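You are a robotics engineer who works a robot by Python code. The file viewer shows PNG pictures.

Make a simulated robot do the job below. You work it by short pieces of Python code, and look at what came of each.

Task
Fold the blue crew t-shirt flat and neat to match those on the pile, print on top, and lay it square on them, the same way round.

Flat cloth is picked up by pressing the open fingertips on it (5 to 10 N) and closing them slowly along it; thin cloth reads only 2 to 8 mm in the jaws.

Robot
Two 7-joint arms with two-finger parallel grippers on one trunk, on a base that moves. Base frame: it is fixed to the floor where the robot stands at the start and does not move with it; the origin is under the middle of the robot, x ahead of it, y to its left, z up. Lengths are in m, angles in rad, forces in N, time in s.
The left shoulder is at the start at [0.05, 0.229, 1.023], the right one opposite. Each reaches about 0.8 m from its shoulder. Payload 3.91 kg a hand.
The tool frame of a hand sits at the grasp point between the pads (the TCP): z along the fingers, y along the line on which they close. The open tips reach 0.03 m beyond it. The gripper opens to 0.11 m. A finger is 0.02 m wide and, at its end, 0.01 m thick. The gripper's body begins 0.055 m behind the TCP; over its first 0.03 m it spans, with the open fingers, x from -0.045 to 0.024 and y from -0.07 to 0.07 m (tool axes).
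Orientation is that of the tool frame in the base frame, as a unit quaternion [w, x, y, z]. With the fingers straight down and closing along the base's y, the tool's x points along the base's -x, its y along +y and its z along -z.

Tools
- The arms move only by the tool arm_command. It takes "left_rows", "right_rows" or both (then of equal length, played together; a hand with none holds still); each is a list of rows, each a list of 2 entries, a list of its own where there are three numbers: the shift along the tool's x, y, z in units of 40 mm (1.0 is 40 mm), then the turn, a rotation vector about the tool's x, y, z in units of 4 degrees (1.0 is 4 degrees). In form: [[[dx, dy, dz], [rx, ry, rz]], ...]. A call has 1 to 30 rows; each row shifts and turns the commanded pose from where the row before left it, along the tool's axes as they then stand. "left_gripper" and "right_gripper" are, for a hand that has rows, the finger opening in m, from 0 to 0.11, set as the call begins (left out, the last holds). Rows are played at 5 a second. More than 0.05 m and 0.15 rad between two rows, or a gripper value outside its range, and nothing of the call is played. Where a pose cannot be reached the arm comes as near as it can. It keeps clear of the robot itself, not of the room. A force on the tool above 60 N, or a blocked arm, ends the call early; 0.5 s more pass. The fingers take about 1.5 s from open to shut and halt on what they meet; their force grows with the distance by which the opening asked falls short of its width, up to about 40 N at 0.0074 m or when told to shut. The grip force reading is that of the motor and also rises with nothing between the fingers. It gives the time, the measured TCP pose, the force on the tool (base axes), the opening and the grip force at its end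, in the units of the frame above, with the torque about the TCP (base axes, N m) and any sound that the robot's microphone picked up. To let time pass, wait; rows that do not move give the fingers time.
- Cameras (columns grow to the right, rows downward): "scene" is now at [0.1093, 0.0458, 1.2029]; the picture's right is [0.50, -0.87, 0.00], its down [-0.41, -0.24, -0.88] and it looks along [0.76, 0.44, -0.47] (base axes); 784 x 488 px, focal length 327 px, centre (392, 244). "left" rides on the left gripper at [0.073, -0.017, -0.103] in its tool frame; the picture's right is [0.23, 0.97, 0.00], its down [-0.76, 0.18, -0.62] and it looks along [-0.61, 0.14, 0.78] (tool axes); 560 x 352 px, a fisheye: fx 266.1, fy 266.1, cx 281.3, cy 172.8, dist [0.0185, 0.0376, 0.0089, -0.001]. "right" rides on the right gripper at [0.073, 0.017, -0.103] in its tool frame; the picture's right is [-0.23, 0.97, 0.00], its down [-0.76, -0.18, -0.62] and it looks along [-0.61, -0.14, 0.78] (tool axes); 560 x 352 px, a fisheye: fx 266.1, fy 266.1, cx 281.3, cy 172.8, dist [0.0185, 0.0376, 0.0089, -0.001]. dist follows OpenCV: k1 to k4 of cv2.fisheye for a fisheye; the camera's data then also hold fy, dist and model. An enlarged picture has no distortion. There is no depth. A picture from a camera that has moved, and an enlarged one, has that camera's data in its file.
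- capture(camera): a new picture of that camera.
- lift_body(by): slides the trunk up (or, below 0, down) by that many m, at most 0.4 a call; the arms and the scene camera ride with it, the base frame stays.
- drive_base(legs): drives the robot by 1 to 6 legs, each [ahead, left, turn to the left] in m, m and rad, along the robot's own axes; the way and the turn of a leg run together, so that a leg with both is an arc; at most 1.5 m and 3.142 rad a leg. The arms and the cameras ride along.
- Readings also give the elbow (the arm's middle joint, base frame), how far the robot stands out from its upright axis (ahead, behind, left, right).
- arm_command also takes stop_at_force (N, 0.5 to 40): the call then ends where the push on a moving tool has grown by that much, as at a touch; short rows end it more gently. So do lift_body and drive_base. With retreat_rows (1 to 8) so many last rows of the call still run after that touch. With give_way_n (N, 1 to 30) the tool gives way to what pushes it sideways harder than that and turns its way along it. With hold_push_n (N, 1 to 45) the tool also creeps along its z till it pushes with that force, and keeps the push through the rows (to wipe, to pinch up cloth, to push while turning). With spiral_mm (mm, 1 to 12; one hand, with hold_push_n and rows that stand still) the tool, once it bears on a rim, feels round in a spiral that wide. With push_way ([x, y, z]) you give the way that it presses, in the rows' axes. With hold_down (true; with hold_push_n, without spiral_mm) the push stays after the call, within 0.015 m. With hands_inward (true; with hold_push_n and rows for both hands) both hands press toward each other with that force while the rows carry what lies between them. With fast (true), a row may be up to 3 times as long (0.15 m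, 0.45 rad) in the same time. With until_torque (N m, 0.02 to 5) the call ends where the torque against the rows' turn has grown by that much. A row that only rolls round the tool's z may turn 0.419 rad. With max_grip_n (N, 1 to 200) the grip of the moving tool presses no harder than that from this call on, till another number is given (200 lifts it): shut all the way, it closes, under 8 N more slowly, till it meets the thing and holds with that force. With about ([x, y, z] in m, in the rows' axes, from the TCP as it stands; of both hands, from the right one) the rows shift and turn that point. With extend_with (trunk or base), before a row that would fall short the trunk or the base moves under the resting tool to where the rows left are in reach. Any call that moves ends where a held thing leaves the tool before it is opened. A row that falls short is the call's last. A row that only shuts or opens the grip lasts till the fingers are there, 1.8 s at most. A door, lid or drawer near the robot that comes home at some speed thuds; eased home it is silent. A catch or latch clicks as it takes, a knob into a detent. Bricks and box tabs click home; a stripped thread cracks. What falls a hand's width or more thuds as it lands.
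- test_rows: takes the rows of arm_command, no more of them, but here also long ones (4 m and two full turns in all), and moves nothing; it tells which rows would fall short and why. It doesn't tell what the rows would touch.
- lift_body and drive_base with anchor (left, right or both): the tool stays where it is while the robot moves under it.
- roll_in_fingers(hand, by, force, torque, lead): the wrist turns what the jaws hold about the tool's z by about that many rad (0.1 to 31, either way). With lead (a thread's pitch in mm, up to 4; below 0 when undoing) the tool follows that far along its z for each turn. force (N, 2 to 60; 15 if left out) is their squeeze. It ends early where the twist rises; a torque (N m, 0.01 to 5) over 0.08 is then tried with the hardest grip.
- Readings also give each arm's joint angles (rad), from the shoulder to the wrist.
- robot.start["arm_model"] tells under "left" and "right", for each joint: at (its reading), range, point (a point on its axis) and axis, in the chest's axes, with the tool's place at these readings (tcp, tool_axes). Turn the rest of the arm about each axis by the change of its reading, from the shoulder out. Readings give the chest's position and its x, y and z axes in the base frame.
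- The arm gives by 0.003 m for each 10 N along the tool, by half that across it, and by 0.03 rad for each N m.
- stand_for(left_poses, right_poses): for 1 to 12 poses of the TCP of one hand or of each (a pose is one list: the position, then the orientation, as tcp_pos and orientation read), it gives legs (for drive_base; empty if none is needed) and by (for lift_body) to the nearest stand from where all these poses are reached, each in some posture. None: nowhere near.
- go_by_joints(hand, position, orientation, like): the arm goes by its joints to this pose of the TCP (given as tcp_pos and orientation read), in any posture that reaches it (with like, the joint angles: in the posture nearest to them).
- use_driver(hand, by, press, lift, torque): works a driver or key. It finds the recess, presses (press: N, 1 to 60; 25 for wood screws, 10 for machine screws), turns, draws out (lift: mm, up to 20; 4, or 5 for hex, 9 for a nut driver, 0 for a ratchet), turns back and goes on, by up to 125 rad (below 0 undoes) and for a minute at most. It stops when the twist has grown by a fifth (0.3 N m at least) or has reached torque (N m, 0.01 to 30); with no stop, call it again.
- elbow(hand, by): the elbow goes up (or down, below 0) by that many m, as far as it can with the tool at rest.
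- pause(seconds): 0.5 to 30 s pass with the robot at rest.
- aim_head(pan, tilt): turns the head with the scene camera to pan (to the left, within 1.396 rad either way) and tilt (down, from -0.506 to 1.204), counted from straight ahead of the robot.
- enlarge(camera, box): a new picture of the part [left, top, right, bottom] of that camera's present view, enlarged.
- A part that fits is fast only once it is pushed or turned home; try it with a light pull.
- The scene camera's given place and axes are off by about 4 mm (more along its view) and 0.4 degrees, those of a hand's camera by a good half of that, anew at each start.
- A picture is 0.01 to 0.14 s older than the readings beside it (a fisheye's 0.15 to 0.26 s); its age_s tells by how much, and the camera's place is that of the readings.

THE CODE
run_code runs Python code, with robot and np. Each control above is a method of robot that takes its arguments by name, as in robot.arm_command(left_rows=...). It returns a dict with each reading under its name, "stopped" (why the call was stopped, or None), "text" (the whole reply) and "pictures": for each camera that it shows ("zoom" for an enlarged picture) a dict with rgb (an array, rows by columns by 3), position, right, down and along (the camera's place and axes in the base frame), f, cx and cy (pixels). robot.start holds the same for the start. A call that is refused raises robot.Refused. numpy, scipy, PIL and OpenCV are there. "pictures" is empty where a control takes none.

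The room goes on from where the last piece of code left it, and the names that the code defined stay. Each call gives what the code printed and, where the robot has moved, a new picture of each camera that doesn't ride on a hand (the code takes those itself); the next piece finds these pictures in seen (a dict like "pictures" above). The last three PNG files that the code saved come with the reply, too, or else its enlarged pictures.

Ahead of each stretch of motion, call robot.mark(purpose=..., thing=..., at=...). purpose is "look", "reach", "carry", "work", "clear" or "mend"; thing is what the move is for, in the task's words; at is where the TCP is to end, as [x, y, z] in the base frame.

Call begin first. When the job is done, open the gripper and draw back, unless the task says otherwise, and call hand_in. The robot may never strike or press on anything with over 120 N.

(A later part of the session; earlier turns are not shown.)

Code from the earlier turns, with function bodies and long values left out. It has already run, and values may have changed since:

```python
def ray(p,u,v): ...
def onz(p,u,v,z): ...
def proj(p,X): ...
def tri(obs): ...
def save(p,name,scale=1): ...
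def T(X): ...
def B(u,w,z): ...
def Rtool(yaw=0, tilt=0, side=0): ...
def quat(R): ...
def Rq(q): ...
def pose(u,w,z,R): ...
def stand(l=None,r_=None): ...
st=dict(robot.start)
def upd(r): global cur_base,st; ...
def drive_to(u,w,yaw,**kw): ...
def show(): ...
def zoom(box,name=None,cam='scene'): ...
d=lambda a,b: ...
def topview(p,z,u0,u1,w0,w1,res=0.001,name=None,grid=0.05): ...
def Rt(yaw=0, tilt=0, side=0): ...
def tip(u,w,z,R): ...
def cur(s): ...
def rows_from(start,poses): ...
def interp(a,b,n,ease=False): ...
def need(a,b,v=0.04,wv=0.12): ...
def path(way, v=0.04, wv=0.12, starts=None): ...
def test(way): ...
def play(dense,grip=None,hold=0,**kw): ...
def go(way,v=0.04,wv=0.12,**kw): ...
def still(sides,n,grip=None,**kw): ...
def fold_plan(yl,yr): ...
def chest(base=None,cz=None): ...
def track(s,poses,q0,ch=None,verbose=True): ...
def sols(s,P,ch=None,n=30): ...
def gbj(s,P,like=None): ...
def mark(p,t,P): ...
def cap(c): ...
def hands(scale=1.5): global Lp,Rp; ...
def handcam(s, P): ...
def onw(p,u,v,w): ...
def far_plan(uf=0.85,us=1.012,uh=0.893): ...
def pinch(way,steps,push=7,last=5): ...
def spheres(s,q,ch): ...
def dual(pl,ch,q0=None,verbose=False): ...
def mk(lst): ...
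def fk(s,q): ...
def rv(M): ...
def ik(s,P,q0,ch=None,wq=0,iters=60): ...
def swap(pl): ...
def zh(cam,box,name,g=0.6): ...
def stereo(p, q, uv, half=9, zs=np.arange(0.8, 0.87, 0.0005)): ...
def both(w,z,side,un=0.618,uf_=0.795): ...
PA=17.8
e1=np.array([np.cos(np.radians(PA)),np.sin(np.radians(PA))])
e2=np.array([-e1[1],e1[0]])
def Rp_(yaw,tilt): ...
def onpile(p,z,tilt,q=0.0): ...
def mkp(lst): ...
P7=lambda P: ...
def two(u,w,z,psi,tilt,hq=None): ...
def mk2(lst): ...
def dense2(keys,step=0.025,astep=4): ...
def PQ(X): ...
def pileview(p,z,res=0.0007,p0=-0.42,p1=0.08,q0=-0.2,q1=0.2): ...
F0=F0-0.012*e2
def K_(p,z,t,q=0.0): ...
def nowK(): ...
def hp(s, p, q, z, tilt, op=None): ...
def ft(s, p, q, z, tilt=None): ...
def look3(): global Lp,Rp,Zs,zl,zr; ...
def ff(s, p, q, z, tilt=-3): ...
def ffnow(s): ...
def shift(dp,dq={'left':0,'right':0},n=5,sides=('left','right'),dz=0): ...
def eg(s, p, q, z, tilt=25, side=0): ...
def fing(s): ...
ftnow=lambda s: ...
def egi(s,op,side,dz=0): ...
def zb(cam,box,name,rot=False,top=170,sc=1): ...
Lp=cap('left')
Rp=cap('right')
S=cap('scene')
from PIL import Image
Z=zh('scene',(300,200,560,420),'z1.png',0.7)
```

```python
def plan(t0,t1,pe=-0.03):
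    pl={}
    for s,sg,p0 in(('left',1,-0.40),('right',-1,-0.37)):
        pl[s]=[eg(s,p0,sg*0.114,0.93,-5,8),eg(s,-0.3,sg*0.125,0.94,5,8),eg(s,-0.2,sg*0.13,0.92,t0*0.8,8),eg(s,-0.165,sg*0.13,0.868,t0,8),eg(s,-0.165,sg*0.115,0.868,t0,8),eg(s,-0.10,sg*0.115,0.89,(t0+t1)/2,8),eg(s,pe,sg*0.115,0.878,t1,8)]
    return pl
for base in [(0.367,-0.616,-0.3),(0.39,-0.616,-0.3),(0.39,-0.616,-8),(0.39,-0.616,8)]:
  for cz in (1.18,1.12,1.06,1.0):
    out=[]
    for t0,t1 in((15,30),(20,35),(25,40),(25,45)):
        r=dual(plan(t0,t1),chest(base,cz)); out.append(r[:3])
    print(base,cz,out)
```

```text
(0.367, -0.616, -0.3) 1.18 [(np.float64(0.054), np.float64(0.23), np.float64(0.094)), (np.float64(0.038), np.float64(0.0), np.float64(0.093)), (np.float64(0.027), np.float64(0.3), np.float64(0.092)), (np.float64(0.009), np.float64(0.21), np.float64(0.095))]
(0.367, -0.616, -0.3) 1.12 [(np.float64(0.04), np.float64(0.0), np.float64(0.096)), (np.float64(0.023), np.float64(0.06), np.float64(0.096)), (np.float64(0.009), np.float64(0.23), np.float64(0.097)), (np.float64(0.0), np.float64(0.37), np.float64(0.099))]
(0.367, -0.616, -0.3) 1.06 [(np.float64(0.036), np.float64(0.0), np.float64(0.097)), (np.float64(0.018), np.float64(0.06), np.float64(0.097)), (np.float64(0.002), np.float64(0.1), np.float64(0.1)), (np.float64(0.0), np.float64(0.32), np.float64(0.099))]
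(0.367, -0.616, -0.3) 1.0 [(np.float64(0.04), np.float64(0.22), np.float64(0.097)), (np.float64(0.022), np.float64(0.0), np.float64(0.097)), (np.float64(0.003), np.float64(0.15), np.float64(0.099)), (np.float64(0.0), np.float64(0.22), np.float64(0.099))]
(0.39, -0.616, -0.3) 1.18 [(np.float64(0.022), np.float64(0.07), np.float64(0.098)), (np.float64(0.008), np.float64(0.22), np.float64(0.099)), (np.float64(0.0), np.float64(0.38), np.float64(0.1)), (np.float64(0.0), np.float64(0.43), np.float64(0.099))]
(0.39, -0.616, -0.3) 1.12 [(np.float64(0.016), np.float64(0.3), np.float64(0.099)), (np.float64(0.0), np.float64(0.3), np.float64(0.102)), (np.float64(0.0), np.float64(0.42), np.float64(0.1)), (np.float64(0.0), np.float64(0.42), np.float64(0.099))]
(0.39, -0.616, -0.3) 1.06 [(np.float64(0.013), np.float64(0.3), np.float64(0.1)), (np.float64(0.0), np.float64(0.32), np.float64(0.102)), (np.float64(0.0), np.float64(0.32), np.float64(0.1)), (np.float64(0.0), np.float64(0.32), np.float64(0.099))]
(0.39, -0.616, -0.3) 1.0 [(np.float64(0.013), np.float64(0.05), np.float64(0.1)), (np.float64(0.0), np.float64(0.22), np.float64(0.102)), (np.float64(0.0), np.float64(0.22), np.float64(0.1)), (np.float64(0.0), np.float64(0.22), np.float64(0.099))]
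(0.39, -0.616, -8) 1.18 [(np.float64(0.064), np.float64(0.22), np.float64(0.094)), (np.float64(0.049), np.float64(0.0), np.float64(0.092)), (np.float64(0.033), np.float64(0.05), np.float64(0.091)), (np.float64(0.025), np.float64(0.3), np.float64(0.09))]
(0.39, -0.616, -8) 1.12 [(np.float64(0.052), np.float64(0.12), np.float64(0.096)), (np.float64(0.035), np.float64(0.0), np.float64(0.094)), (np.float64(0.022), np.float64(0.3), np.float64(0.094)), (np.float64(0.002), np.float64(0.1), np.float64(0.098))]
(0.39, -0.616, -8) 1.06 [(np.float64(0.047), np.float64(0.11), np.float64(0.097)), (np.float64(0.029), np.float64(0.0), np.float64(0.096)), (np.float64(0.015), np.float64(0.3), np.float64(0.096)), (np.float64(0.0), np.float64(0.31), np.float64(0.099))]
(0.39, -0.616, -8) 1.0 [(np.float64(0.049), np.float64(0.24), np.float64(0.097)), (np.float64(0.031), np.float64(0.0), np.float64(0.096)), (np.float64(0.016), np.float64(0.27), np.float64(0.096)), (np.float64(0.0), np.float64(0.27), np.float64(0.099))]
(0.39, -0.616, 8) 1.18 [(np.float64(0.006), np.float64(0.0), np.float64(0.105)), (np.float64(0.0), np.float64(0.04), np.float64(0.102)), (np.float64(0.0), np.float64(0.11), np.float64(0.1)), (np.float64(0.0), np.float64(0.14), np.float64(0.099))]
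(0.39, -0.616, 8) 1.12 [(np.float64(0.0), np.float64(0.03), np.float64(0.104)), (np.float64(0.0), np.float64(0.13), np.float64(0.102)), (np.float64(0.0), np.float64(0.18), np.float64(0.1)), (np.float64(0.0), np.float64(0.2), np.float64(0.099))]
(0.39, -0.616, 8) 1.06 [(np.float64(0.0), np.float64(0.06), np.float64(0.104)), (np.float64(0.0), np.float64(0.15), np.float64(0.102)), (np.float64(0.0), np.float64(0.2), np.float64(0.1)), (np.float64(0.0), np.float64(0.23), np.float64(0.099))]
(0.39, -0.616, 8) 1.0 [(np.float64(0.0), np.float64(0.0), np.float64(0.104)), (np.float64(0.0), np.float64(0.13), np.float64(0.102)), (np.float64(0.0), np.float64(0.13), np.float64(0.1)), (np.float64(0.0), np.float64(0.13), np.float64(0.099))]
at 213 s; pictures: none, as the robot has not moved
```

```python
w1={'left':[eg('left',-0.392,0.118,0.880,-5,8)],'right':[eg('right',-0.364,-0.117,0.882,-5,8)]}
mark('clear','blue crew t-shirt',eg('left',-0.36,0.135,0.95,5,8))
go(w1,v=0.008)
w2={'left':[eg('left',-0.392,0.130,0.882,-5,8)],'right':[eg('right',-0.364,-0.129,0.884,-5,8)]}
go(w2,v=0.004,grip={'left':0.04,'right':0.04},hold=2)
w3={'left':[eg('left',-0.392,0.135,0.92,0,8),eg('left',-0.36,0.138,0.955,8,8)],'right':[eg('right',-0.364,-0.135,0.92,0,8),eg('right',-0.35,-0.138,0.955,8,8)]}
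go(w3,v=0.015)
show()
Z=zh('scene',(300,200,560,420),'z1.png',0.7)
zh('left',(0,0,450,280),'z2.png',0.6)
zh('right',(0,0,450,280),'z3.png',0.5)
```

```text
base [ 0.367 -0.616] -0.3 chest z 1.1784 stopped None t 217.4
left tcp [ 0.7576 -0.6733  0.9857] z [ 0.18 -0.09 -0.98] y [-0.31  0.94 -0.14] F [ 0.1 -0.  -0.7] open 0.0403 gf 0.0 
    q [1.803, 0.126, -1.815, 1.805, 1.559, -1.239, 2.012] elbow [ 0.72 -0.36  1.25]
right tcp [ 0.8551 -0.9414  0.9841] z [ 0.09  0.18 -0.98] y [ 0.3  -0.94 -0.14] F [-0.1  0.8 -0.4] open 0.0398 gf 0.0 
    q [1.845, 1.089, -1.962, 1.656, -1.344, 1.246, 0.201] elbow [ 0.57 -1.11  1.21]
at 217 s; pictures: scene, z1.png, z2.png, z3.png
```

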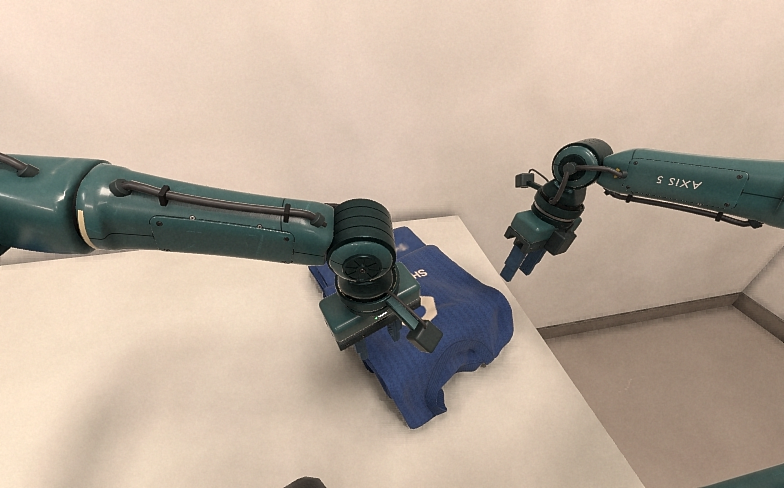

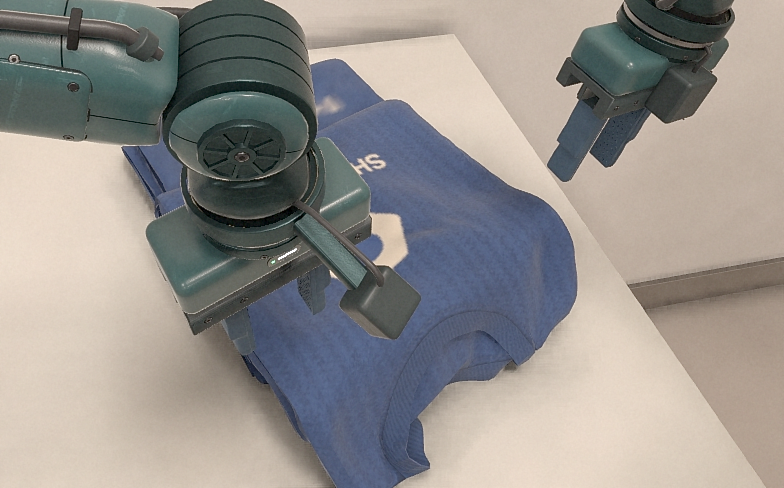

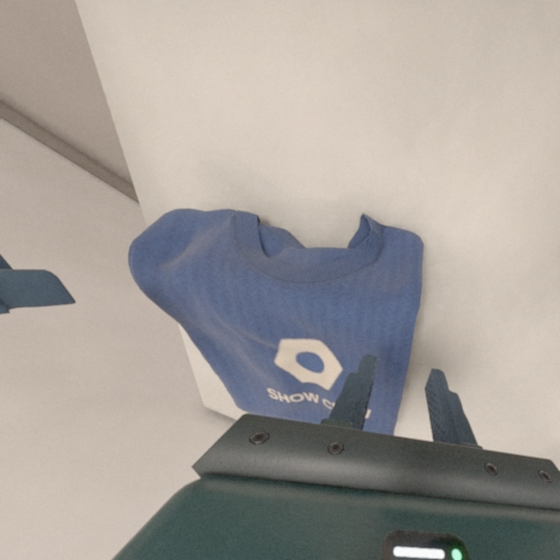

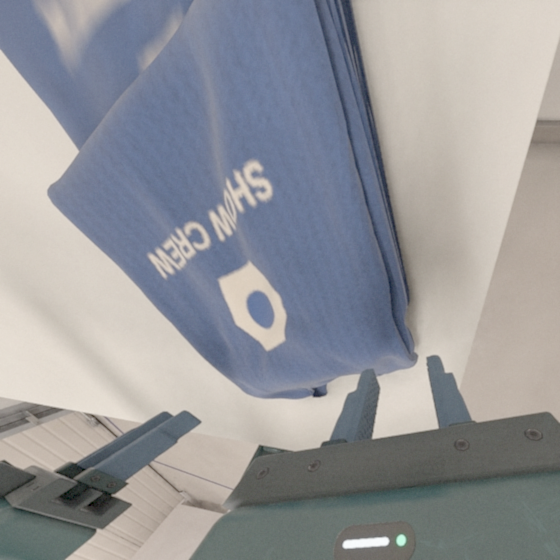

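```python
zr=zb('right',(230,40,400,160),'z3.png',top=200)
zl=zb('left',(80,60,240,190),'z2.png',top=200)
zs=zb('scene',(420,260,540,400),'z1.png',top=200)
```

```text
at 217 s; pictures: z3.png, z2.png, z1.png
```

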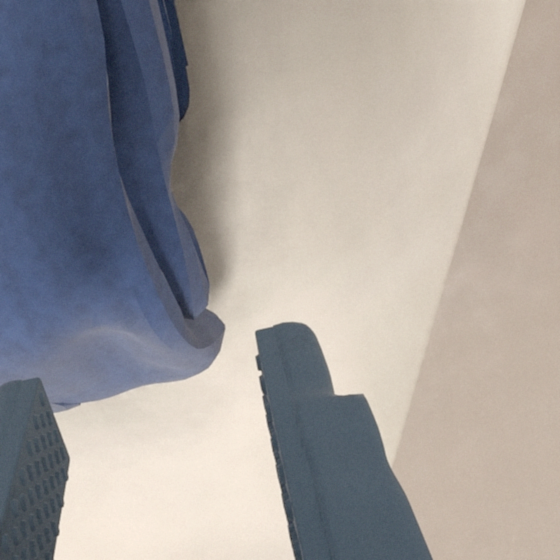

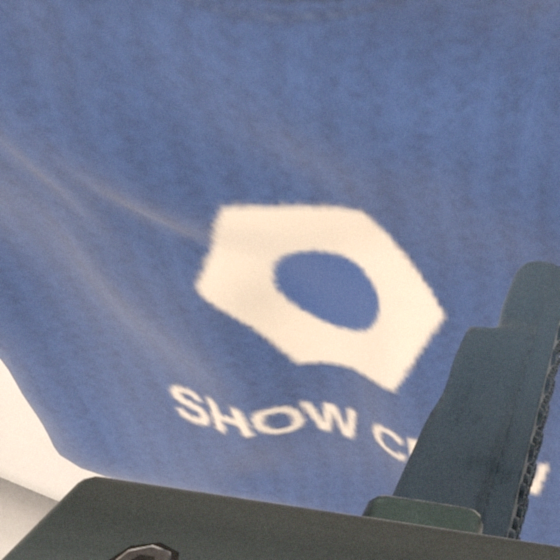

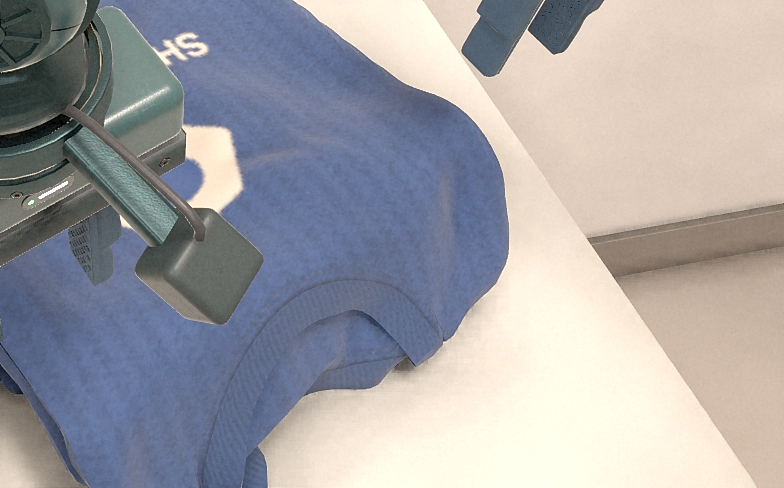

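```python
print(dual(plan(22,36),chest((0.385,-0.616,5),1.18))[:3], dual(plan(22,38),chest((0.385,-0.616,5),1.18))[:3],dual(plan(22,38,-0.02),chest((0.385,-0.616,5),1.18))[:3])
w={'left':[eg('left',-0.20,0.145,0.925,20,8)],'right':[eg('right',-0.19,-0.135,0.925,20,8)]}
mark('reach','blue crew t-shirt',w['left'][-1])
r=drive_to(0.385,-0.616,5); show()
test(w)
```

```text
(np.float64(0.0), np.float64(0.18), np.float64(0.102)) (np.float64(0.0), np.float64(0.2), np.float64(0.101)) (np.float64(0.0), np.float64(0.14), np.float64(0.101))
base [ 0.385 -0.608] 5.0 chest z 1.1782 stopped None t 218.8
left tcp [ 0.7793 -0.6377  0.9853] z [ 0.18 -0.07 -0.98] y [-0.39  0.91 -0.14] F [ 0.4 -0.4 -0.3] open 0.0403 gf 0.1 
    q [1.803, 0.124, -1.817, 1.803, 1.56, -1.239, 2.012] elbow [ 0.72 -0.33  1.25]
right tcp [ 0.901  -0.8952  0.9844] z [ 0.08  0.19 -0.98] y [ 0.39 -0.91 -0.14] F [ 0.2  0.5 -0.1] open 0.0398 gf 0.0 
    q [1.845, 1.089, -1.96, 1.658, -1.344, 1.248, 0.201] elbow [ 0.63 -1.09  1.21]
every row is in reach
at 219 s; pictures: scene
```

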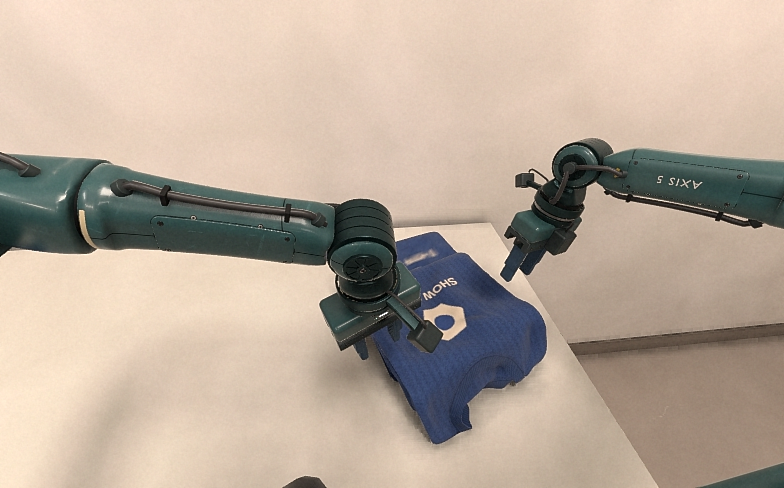

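```python
w={'left':[eg('left',-0.185,0.145,0.92,20,8)],'right':[eg('right',-0.175,-0.135,0.92,20,8)]}
go(w,v=0.03,grip={'left':0.05,'right':0.05})
show(); hands()
Z=zh('scene',(300,200,560,420),'z1.png',0.7)
```

```text
base [ 0.385 -0.608] 5.0 chest z 1.1781 stopped None t 220.4
left tcp [ 0.9166 -0.6152  0.9477] z [ 0.36 -0.02 -0.93] y [-0.3   0.94 -0.14] F [-0.2 -0.8 -0.4] open 0.0504 gf 0.2 
    q [1.71, 0.058, -1.932, 1.393, 1.407, -1.121, 1.667] elbow [ 0.72 -0.35  1.22]
right tcp [ 1.0146 -0.8863  0.9482] z [ 0.28  0.23 -0.93] y [ 0.3  -0.94 -0.14] F [-0.1  0.6 -0.6] open 0.0498 gf 0.0 
    q [1.658, 0.866, -1.899, 1.257, -1.333, 0.979, 0.126] elbow [ 0.69 -1.04  1.19]
at 220 s; pictures: scene, l.png, r.png, z1.png
```

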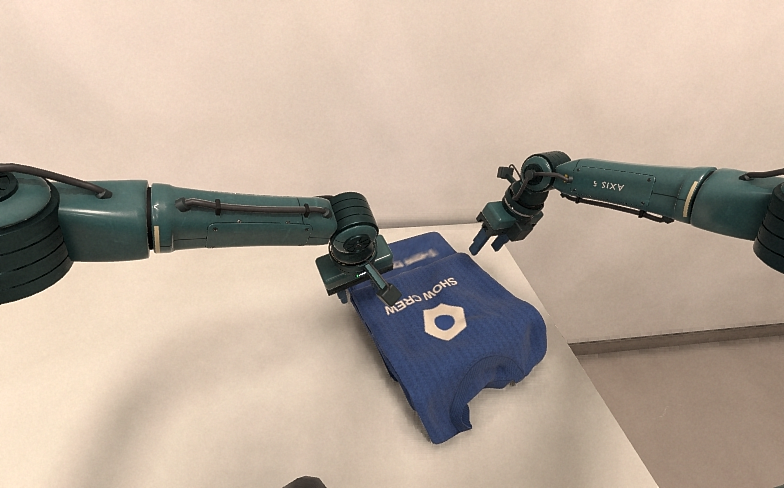

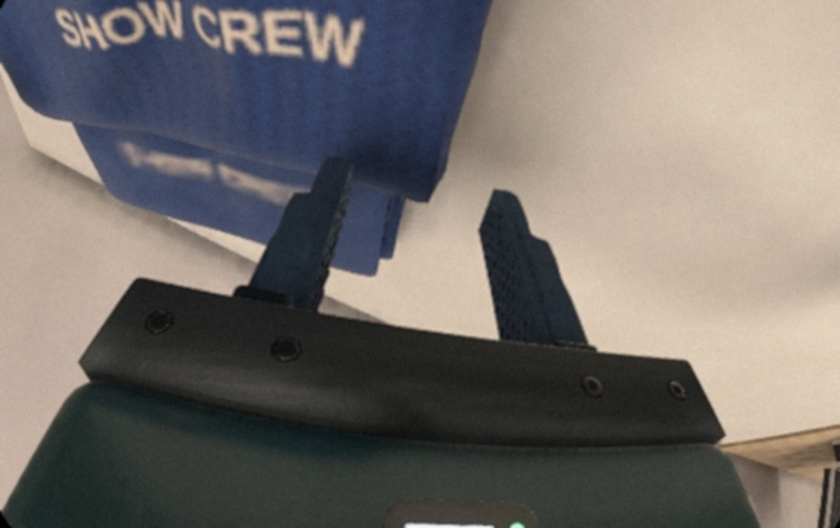

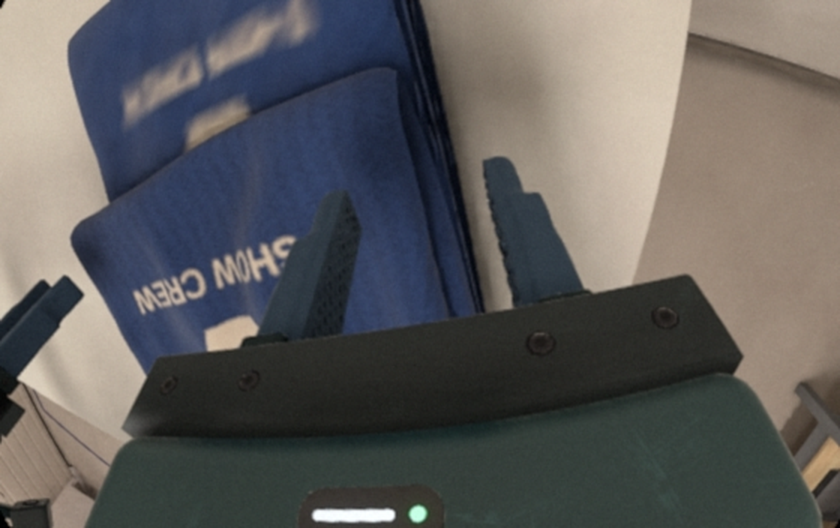

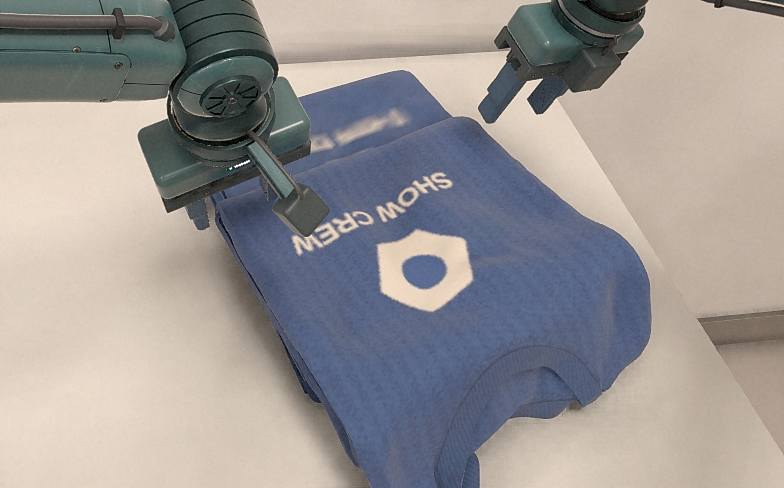

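```python
X,e=tri([(Lp,430/1.5,198/1.5),(Rp,72/1.5,238/1.5),(Z,217,207)]);print('L',PQ(X).round(4),np.round(e,4))
X,e=tri([(Rp,395/1.5,70/1.5),(Z,473,118)]);print('R',PQ(X).round(4),np.round(e,4))
X,e=tri([(Rp,395/1.5,70/1.5),(Z,473,118),(Lp,28/1.5,105/1.5)]);print('R',PQ(X).round(4),np.round(e,4))
# logo centre and letter as checks
X,e=tri([(Lp,360/1.5,20/1.5),(Rp,135/1.5,292/1.5),(Z,296,255)]);print('W',PQ(X).round(4),np.round(e,4))
for nm,pic,px in(('Z pile farR',Z,(408,71)),('R pile farL',Rp,(68/1.5,45/1.5)),('L pile farL',Lp,(377/1.5,274/1.5))):
    print(nm,PQ(onz(pic,*px,0.854)).round(4))
a=pileview(Z,0.88,p0=-0.3);b=pileview(Rp,0.88,p0=-0.3);c=pileview(Lp,0.88,p0=-0.3)
save(np.hstack([a,b,c]),'pv.png')
zb('right',(200,0,360,220),'z3.png',top=150)
zb('left',(200,0,380,200),'z2.png',top=150)
```

```text
L [-0.1538  0.1568  0.8909] [0.0066 0.0039 0.0058]
R [-0.1219 -0.1257  0.87  ] [0.0039 0.0039]
R [-0.1306 -0.1278  0.8835] [0.0095 0.0095 0.0114]
W [-0.2191  0.1112  0.8775] [0.0128 0.0126 0.0063]
Z pile farR [-0.0052 -0.1218  0.854 ]
R pile farL [0.0061 0.1489 0.854 ]
L pile farL [-0.0009  0.1322  0.854 ]
at 220 s; pictures: pv.png, z3.png, z2.png
```

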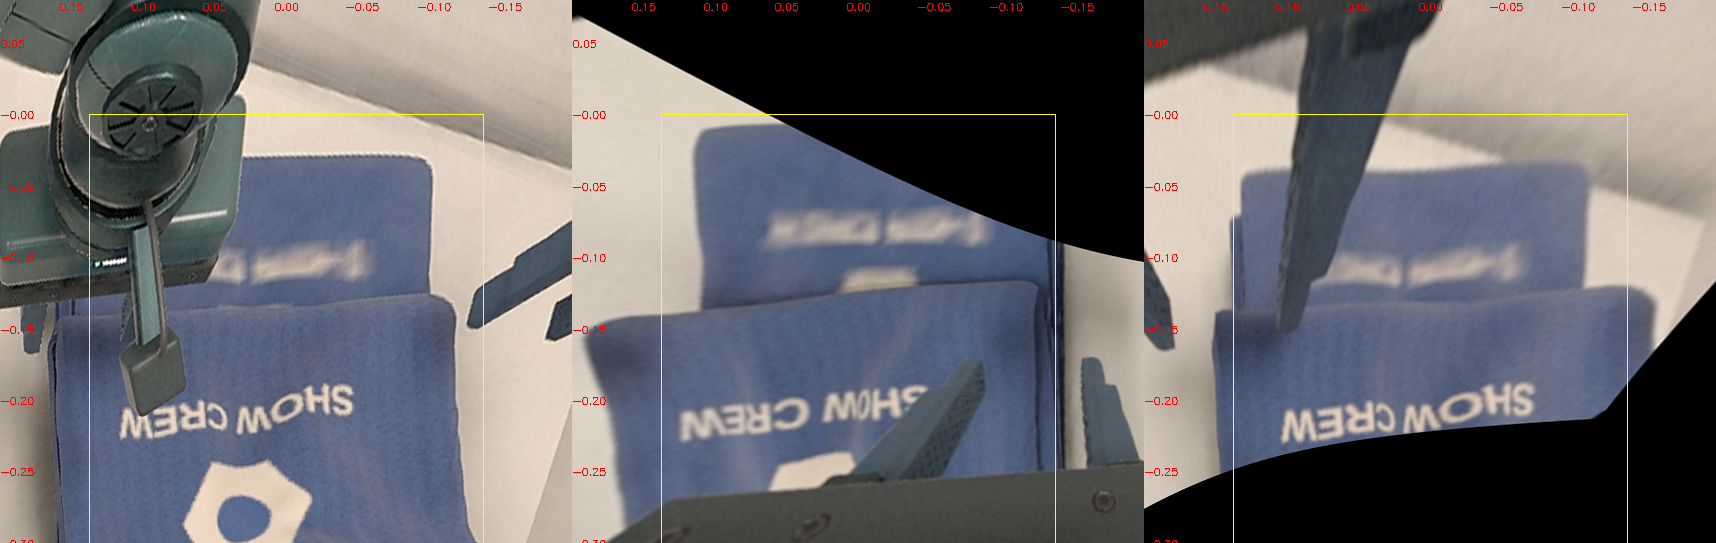

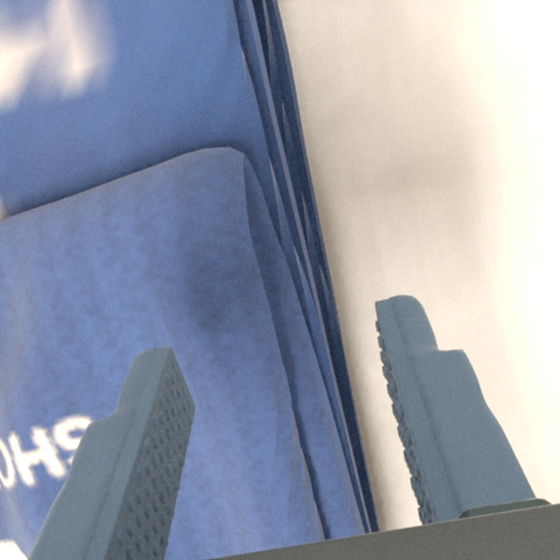

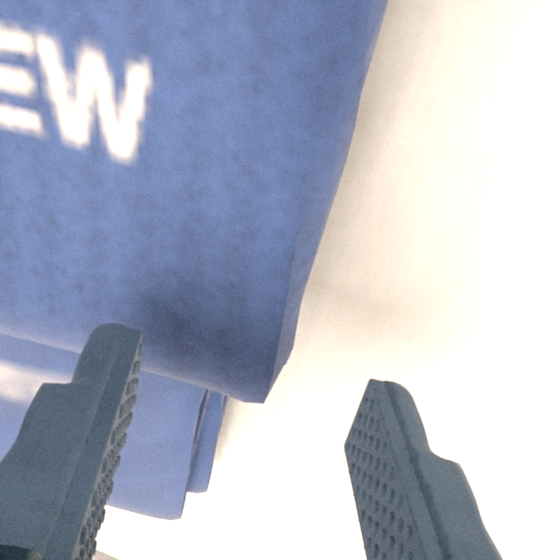

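```python
def egt(s,I,op,side,tilt,dz=0):
    # inner fingertip fixed at I=(p,q,z)
    P,R=eg(s,*I,tilt,side)
    return (P+R[:,1]*op/2+np.array([0,0,dz]),R)
I1={'left':(-0.173,0.114,0.875),'right':(-0.149,-0.088,0.876)}
SD={'left':12,'right':8}
w={s:[egt(s,I1[s],0.05,SD[s],22,0.022)] for s in I1}
w2={s:[egt(s,I1[s],0.05,SD[s],22,0.0)] for s in I1}
test({s:w[s]+w2[s] for s in w})
mark('reach','blue crew t-shirt',w2['left'][-1])
go(w,v=0.015)
go(w2,v=0.005,stop_at_force=8)
show();print(fing('left'),fing('right'))
zb('right',(180,0,400,220),'z3.png',top=150)
zb('left',(180,0,400,220),'z2.png',top=170)
Z=zh('scene',(300,200,560,420),'z1.png',0.7)
```

```text
every row is in reach
base [ 0.385 -0.608] 5.0 chest z 1.1781 stopped None t 223.0
left tcp [ 0.9299 -0.6172  0.898 ] z [ 0.41 -0.07 -0.91] y [-0.3   0.93 -0.21] F [ 0.3 -0.3  1. ] open 0.0504 gf 0.1 
    q [1.602, 0.056, -1.972, 1.349, 1.262, -0.99, 1.728] elbow [ 0.73 -0.35  1.18]
right tcp [ 1.0324 -0.8576  0.9011] z [ 0.32  0.24 -0.92] y [ 0.31 -0.94 -0.14] F [-0.   0.2 -0.2] open 0.0498 gf 0.0 
    q [1.548, 0.766, -1.895, 1.171, -1.363, 0.85, 0.145] elbow [ 0.71 -1.02  1.17]
(array([-0.1727,  0.1127,  0.8761]), array([-0.1725,  0.162 ,  0.8655])) (array([-0.1485, -0.0884,  0.877 ]), array([-0.1483, -0.1378,  0.8701]))
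at 223 s; pictures: scene, z3.png, z2.png, z1.png
```

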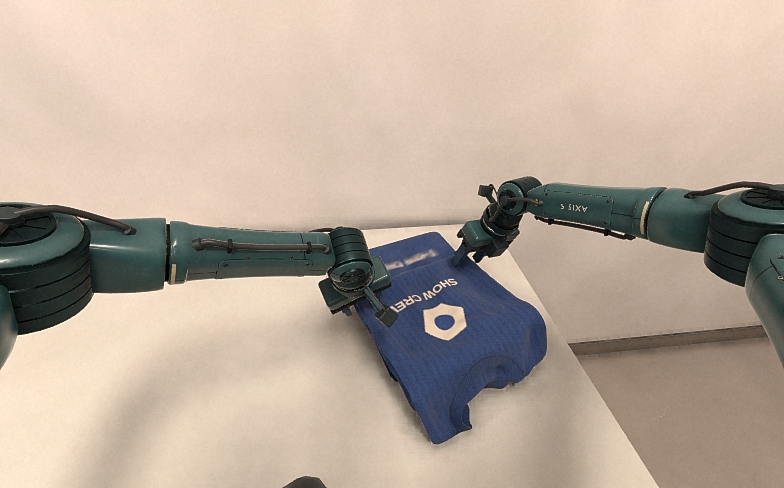

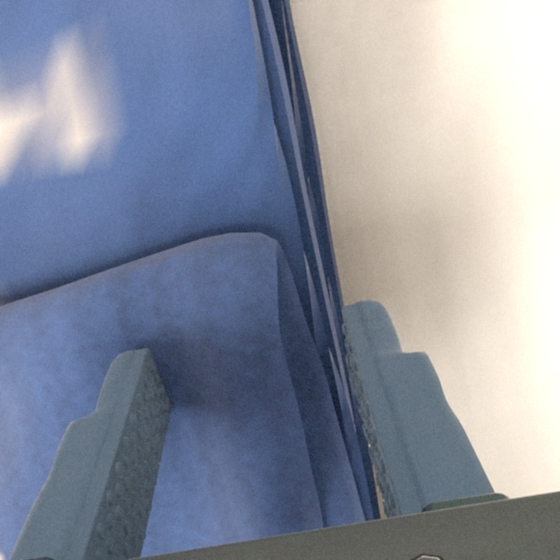

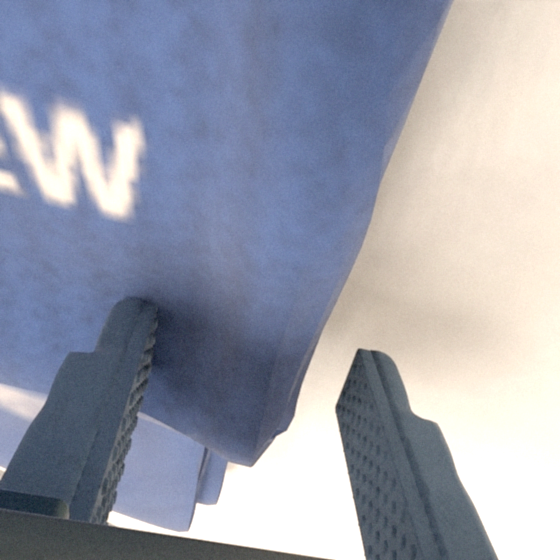

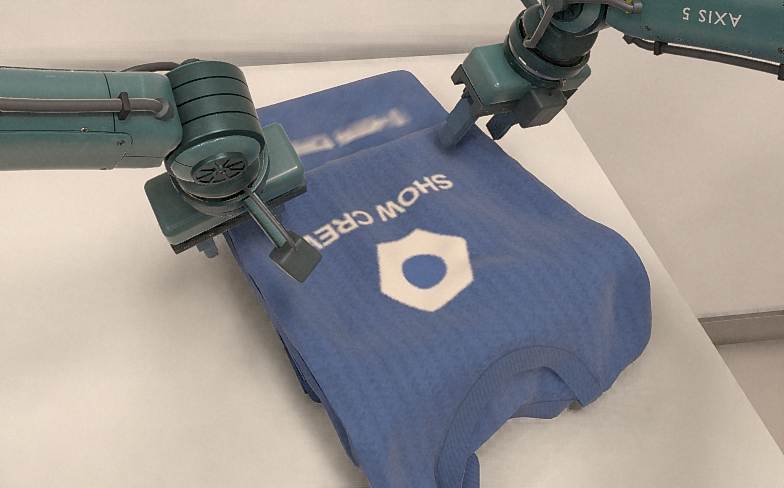

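```python
w={'left':[egt('left',I1['left'],0.05,SD['left'],22,-0.004)],'right':[egt('right',I1['right'],0.05,SD['right'],22,-0.006)]}
go(w,v=0.0015,stop_at_force=5)
show();print(fing('left'),fing('right'))
zb('right',(180,0,400,220),'z3.png',top=150)
zb('left',(180,0,400,220),'z2.png',top=170)
```

```text
base [ 0.385 -0.608] 5.0 chest z 1.1782 stopped None t 224.6
left tcp [ 0.9296 -0.6164  0.8954] z [ 0.42 -0.07 -0.91] y [-0.29  0.93 -0.21] F [ 0.8 -0.8  4.4] open 0.0507 gf 0.4 
    q [1.597, 0.056, -1.977, 1.349, 1.25, -0.984, 1.737] elbow [ 0.73 -0.35  1.18]
right tcp [ 1.0325 -0.8573  0.8963] z [ 0.32  0.24 -0.91] y [ 0.3  -0.94 -0.14] F [ 0.1 -0.2  4.2] open 0.0498 gf 0.1 
    q [1.536, 0.763, -1.892, 1.162, -1.361, 0.838, 0.14] elbow [ 0.71 -1.01  1.16]
(array([-0.1727,  0.1134,  0.8736]), array([-0.1725,  0.163 ,  0.8629])) (array([-0.148 , -0.0881,  0.8724]), array([-0.1479, -0.1374,  0.8654]))
at 225 s; pictures: scene, z3.png, z2.png
```

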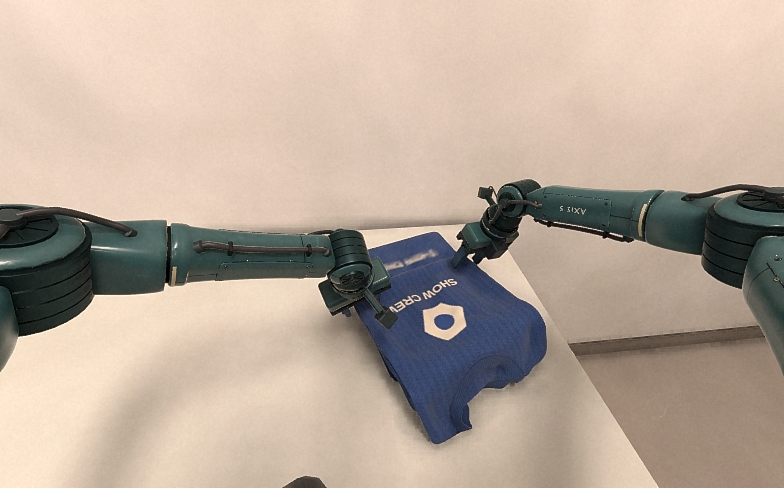

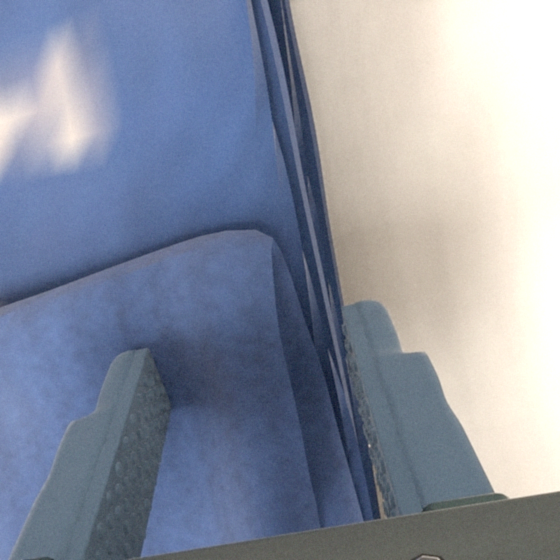

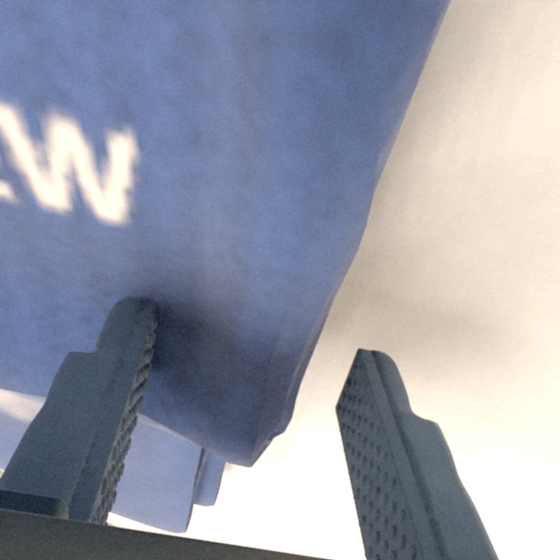

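```python
I2={'left':(-0.1727,0.1134,0.8730),'right':(-0.148,-0.0881,0.8725)}
mark('reach','blue crew t-shirt',egt('left',I2['left'],0.008,SD['left'],22))
for op in (0.041,0.032,0.023,0.014):
    w={s:[egt(s,I2[s],op,SD[s],22)] for s in I2}
    go(w,v=0.01,grip={'left':op,'right':op})
    print(op,[ (T(st[s+'_force']).round(1),st[s+'_opening'],st[s+'_finger_force']) for s in I2])
    if max(np.linalg.norm(st[s+'_force']) for s in I2)>18: break
show();print(fing('left'),fing('right'))
zb('right',(180,0,400,220),'z3.png',top=150)
zb('left',(180,0,400,220),'z2.png',top=170)
Z=zh('scene',(300,200,560,420),'z1.png',0.7)
```

```text
0.041 [(array([-0.2, -0.5,  4.8]), 0.0409, 0.4), (array([0.6, 0.5, 3.6]), 0.0409, 0.6)]
0.032 [(array([-1.2,  0.4,  5.2]), 0.0319, 0.8), (array([-0.4,  0.1,  3.8]), 0.0311, 2.3)]
0.023 [(array([-1.3,  0.9,  6.5]), 0.0227, 3.0), (array([-0.6, -0.7,  5. ]), 0.0213, 1.0)]
STOPPED stopped in row 1 (left hand): the held thing left the tool; the commanded pose is now the measured one
0.014 [(array([-1.2,  0.1,  3.1]), 0.0134, 2.8), (array([ 0.4, -0.5,  2.8]), 0.0126, 5.1)]
base [ 0.385 -0.608] 5.0 chest z 1.1758 stopped stopped in row 1 (left hand): the held thing left the tool; the commanded pose is now the measured one t 228.4
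left tcp [ 0.935  -0.6336  0.8999] z [ 0.42 -0.07 -0.91] y [-0.3   0.93 -0.21] F [-1.2  0.1  3.1] open 0.0134 gf 2.8 
    q [1.604, -0.002, -1.97, 1.279, 1.293, -0.997, 1.707] elbow [ 0.73 -0.37  1.18]
right tcp [ 1.0282 -0.8419  0.9   ] z [ 0.33  0.24 -0.91] y [ 0.31 -0.94 -0.14] F [ 0.4 -0.5  2.8] open 0.0126 gf 5.1 
    q [1.58, 0.754, -1.944, 1.215, -1.365, 0.813, 0.202] elbow [ 0.71 -1.01  1.17]
(array([-0.1727,  0.1138,  0.8741]), array([-0.1726,  0.1269,  0.8713])) (array([-0.1473, -0.0905,  0.8735]), array([-0.1473, -0.103 ,  0.8717]))
at 229 s; pictures: scene, z3.png, z2.png, z1.png
```

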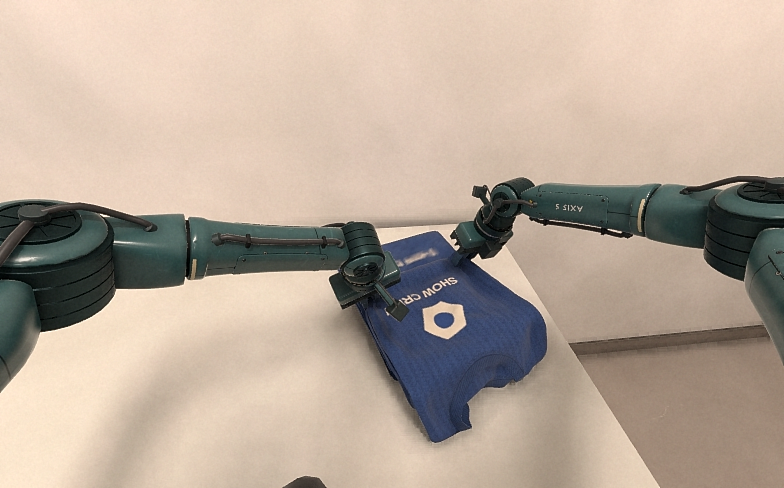

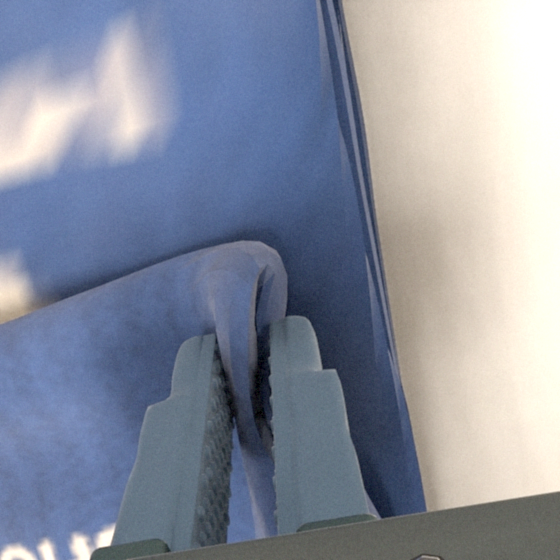

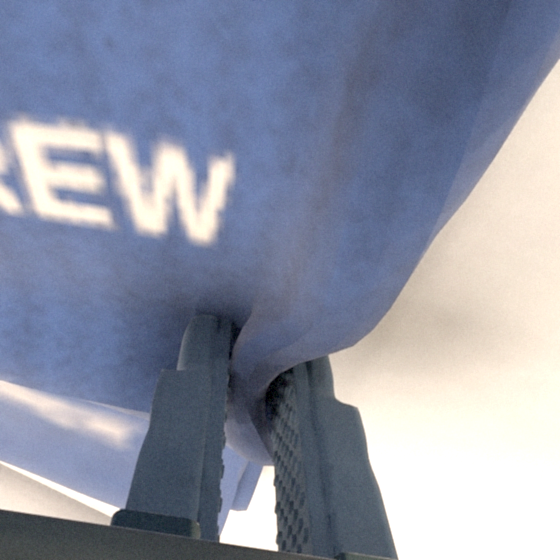

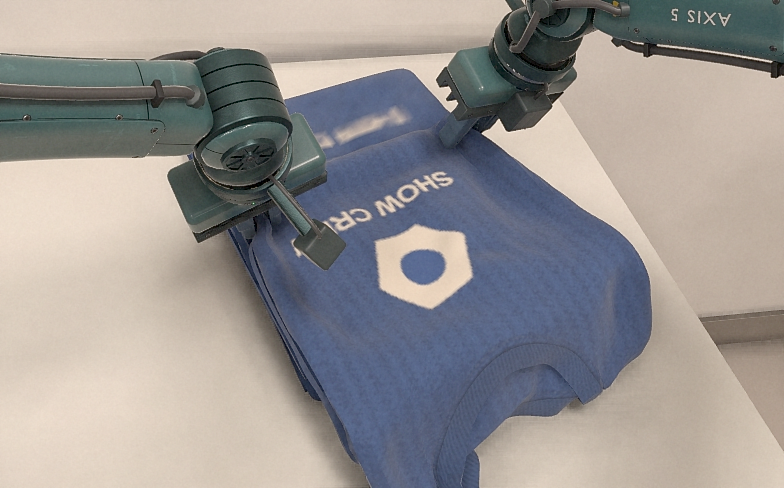

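```python
r=still(['left','right'],3,grip={'left':0,'right':0})
print([(st[s+'_opening'],st[s+'_finger_force']) for s in I2])
w={'left':[eg('left',-0.166,0.121,0.897,26,12),eg('left',-0.10,0.113,0.903,32,12),eg('left',-0.058,0.109,0.899,35,12)],
   'right':[eg('right',-0.142,-0.099,0.897,26,8),eg('right',-0.09,-0.106,0.903,32,8),eg('right',-0.056,-0.110,0.899,35,8)]}
fin={'left':[eg('left',-0.025,0.107,0.878,36,12)],'right':[eg('right',-0.024,-0.109,0.878,36,8)]}
test({s:w[s]+fin[s] for s in w})
if min(st[s+'_opening'] for s in I2)>0.002:
    mark('carry','blue crew t-shirt',fin['left'][-1])
    go({s:w[s][:1] for s in w},v=0.007)
show();print(fing('left'),fing('right'))
zb('right',(100,0,400,220),'z3.png',top=150)
zb('left',(100,0,400,220),'z2.png',top=170)
Z=zh('scene',(300,200,560,420),'z1.png',0.7)
```

```text
[(0.0056, 24.7), (0.0073, 16.7)]
every row is in reach
base [ 0.385 -0.608] 5.0 chest z 1.1852 stopped None t 235.5
left tcp [ 0.9407 -0.6318  0.9218] z [ 0.47 -0.04 -0.88] y [-0.3   0.93 -0.2 ] F [-0.1 -1.5 -0.6] open 0.0048 gf 39.7 
    q [1.632, -0.007, -1.979, 1.307, 1.227, -1.019, 1.78] elbow [ 0.73 -0.37  1.2 ]
right tcp [ 1.0316 -0.8424  0.92  ] z [ 0.38  0.25 -0.89] y [ 0.3  -0.94 -0.13] F [-0.9  1.6 -0.8] open 0.007 gf 14.8 
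    q [1.592, 0.784, -1.934, 1.262, -1.417, 0.777, 0.244] elbow [ 0.71 -1.02  1.18]
(array([-0.1648,  0.1183,  0.8959]), array([-0.1648,  0.123 ,  0.8949])) (array([-0.1428, -0.0951,  0.8937]), array([-0.1427, -0.102 ,  0.8928]))
at 236 s; pictures: scene, z3.png, z2.png, z1.png
```

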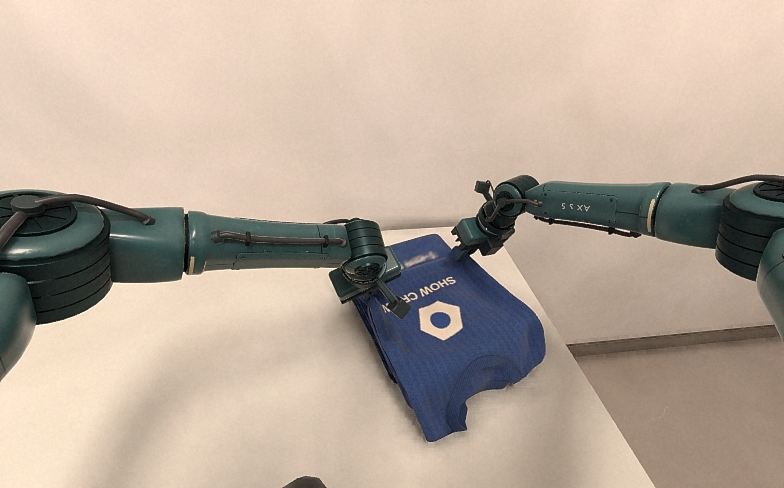

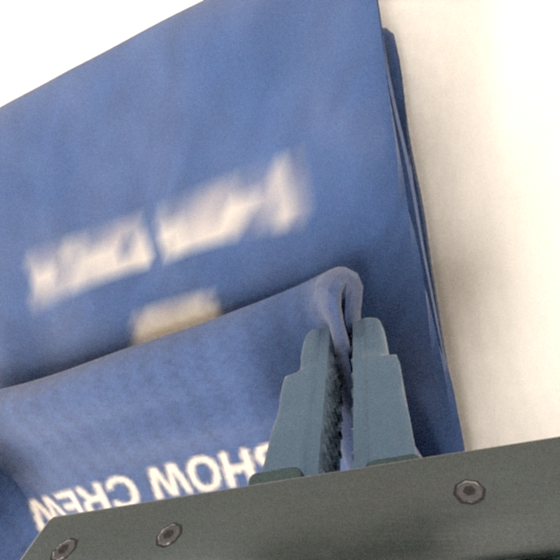

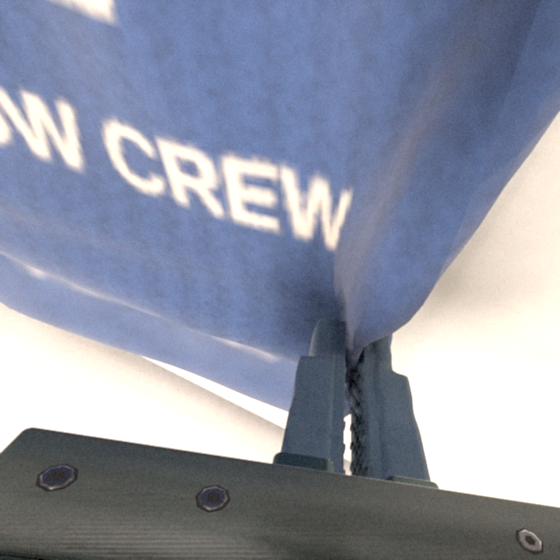

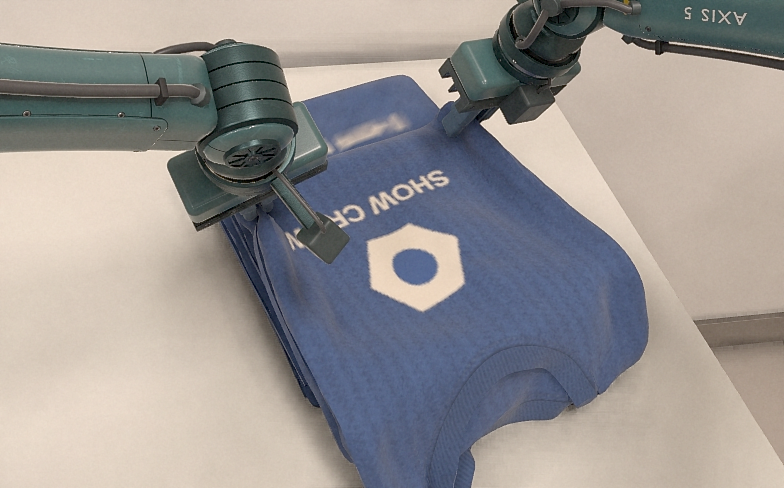

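```python
w={'left':[eg('left',-0.10,0.112,0.900,32,12),eg('left',-0.058,0.107,0.897,35,12)],
   'right':[eg('right',-0.09,-0.105,0.902,32,8),eg('right',-0.056,-0.109,0.899,35,8)]}
go(w,v=0.01)
show();print(fing('left'),fing('right'))
zr=zb('right',(100,0,400,220),'z3.png',top=150)
zl=zb('left',(100,0,400,220),'z2.png',top=170)
Z=zh('scene',(300,200,560,420),'z1.png',0.7)
```

```text
base [ 0.385 -0.608] 5.0 chest z 1.1821 stopped None t 238.5
left tcp [ 1.0419 -0.6136  0.9203] z [ 0.6   0.01 -0.8 ] y [-0.3   0.93 -0.21] F [-0.3 -1.4 -0.1] open 0.0048 gf 40.0 
    q [1.536, -0.143, -1.993, 0.824, 1.216, -0.895, 1.529] elbow [ 0.72 -0.41  1.16]
right tcp [ 1.114  -0.8279  0.9234] z [ 0.51  0.29 -0.81] y [ 0.3  -0.94 -0.14] F [-0.8  1.  -1.4] open 0.007 gf 15.0 
    q [1.473, 0.572, -1.791, 0.843, -1.302, 0.7, 0.0] elbow [ 0.74 -0.96  1.15]
(array([-0.0588,  0.105 ,  0.8968]), array([-0.0588,  0.1097,  0.8958])) (array([-0.0557, -0.1066,  0.8996]), array([-0.0557, -0.1136,  0.8986]))
at 239 s; pictures: scene, z3.png, z2.png, z1.png
```

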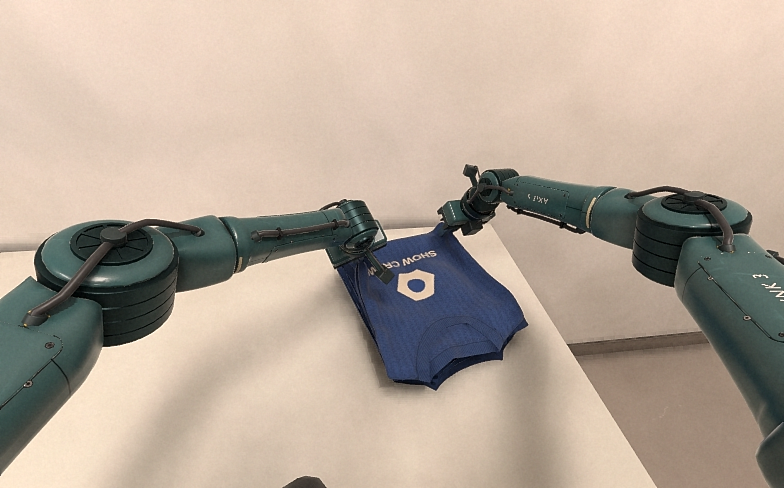

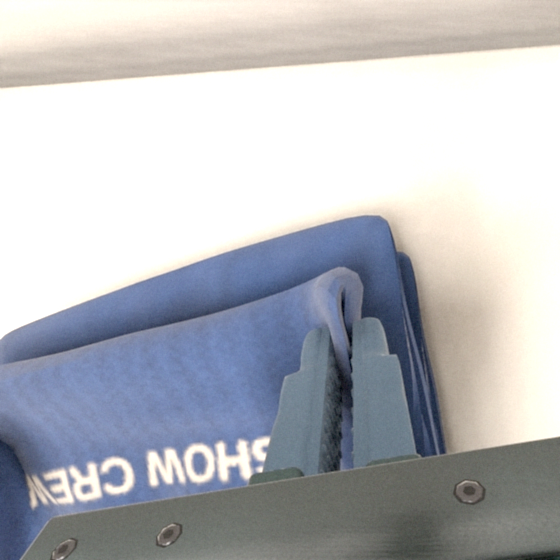

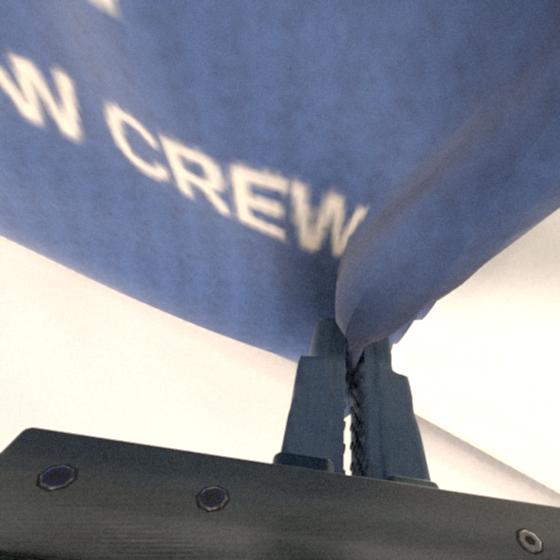

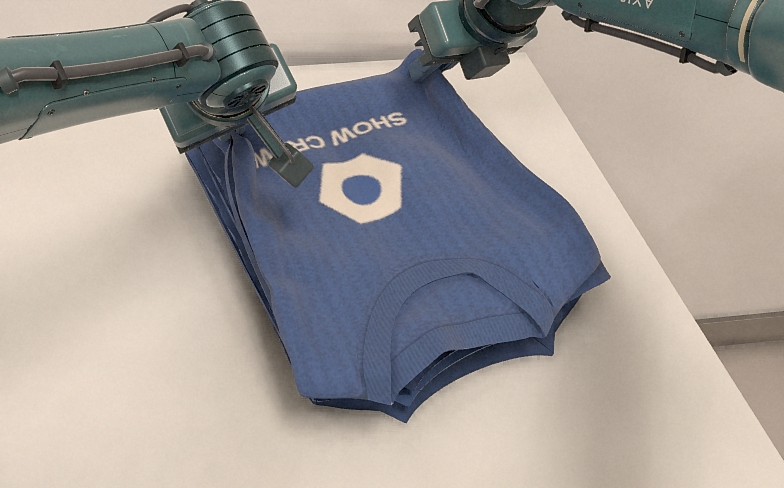

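```python
z1=zb('scene',(450,280,540,370),'z1.png',top=170)
z2=zb('scene',(380,320,480,400),'z2.png',top=170)
save(np.hstack([pileview(Z,0.875),pileview(Z,0.854)]),'pv.png')
```

```text
at 239 s; pictures: z1.png, z2.png, pv.png
```

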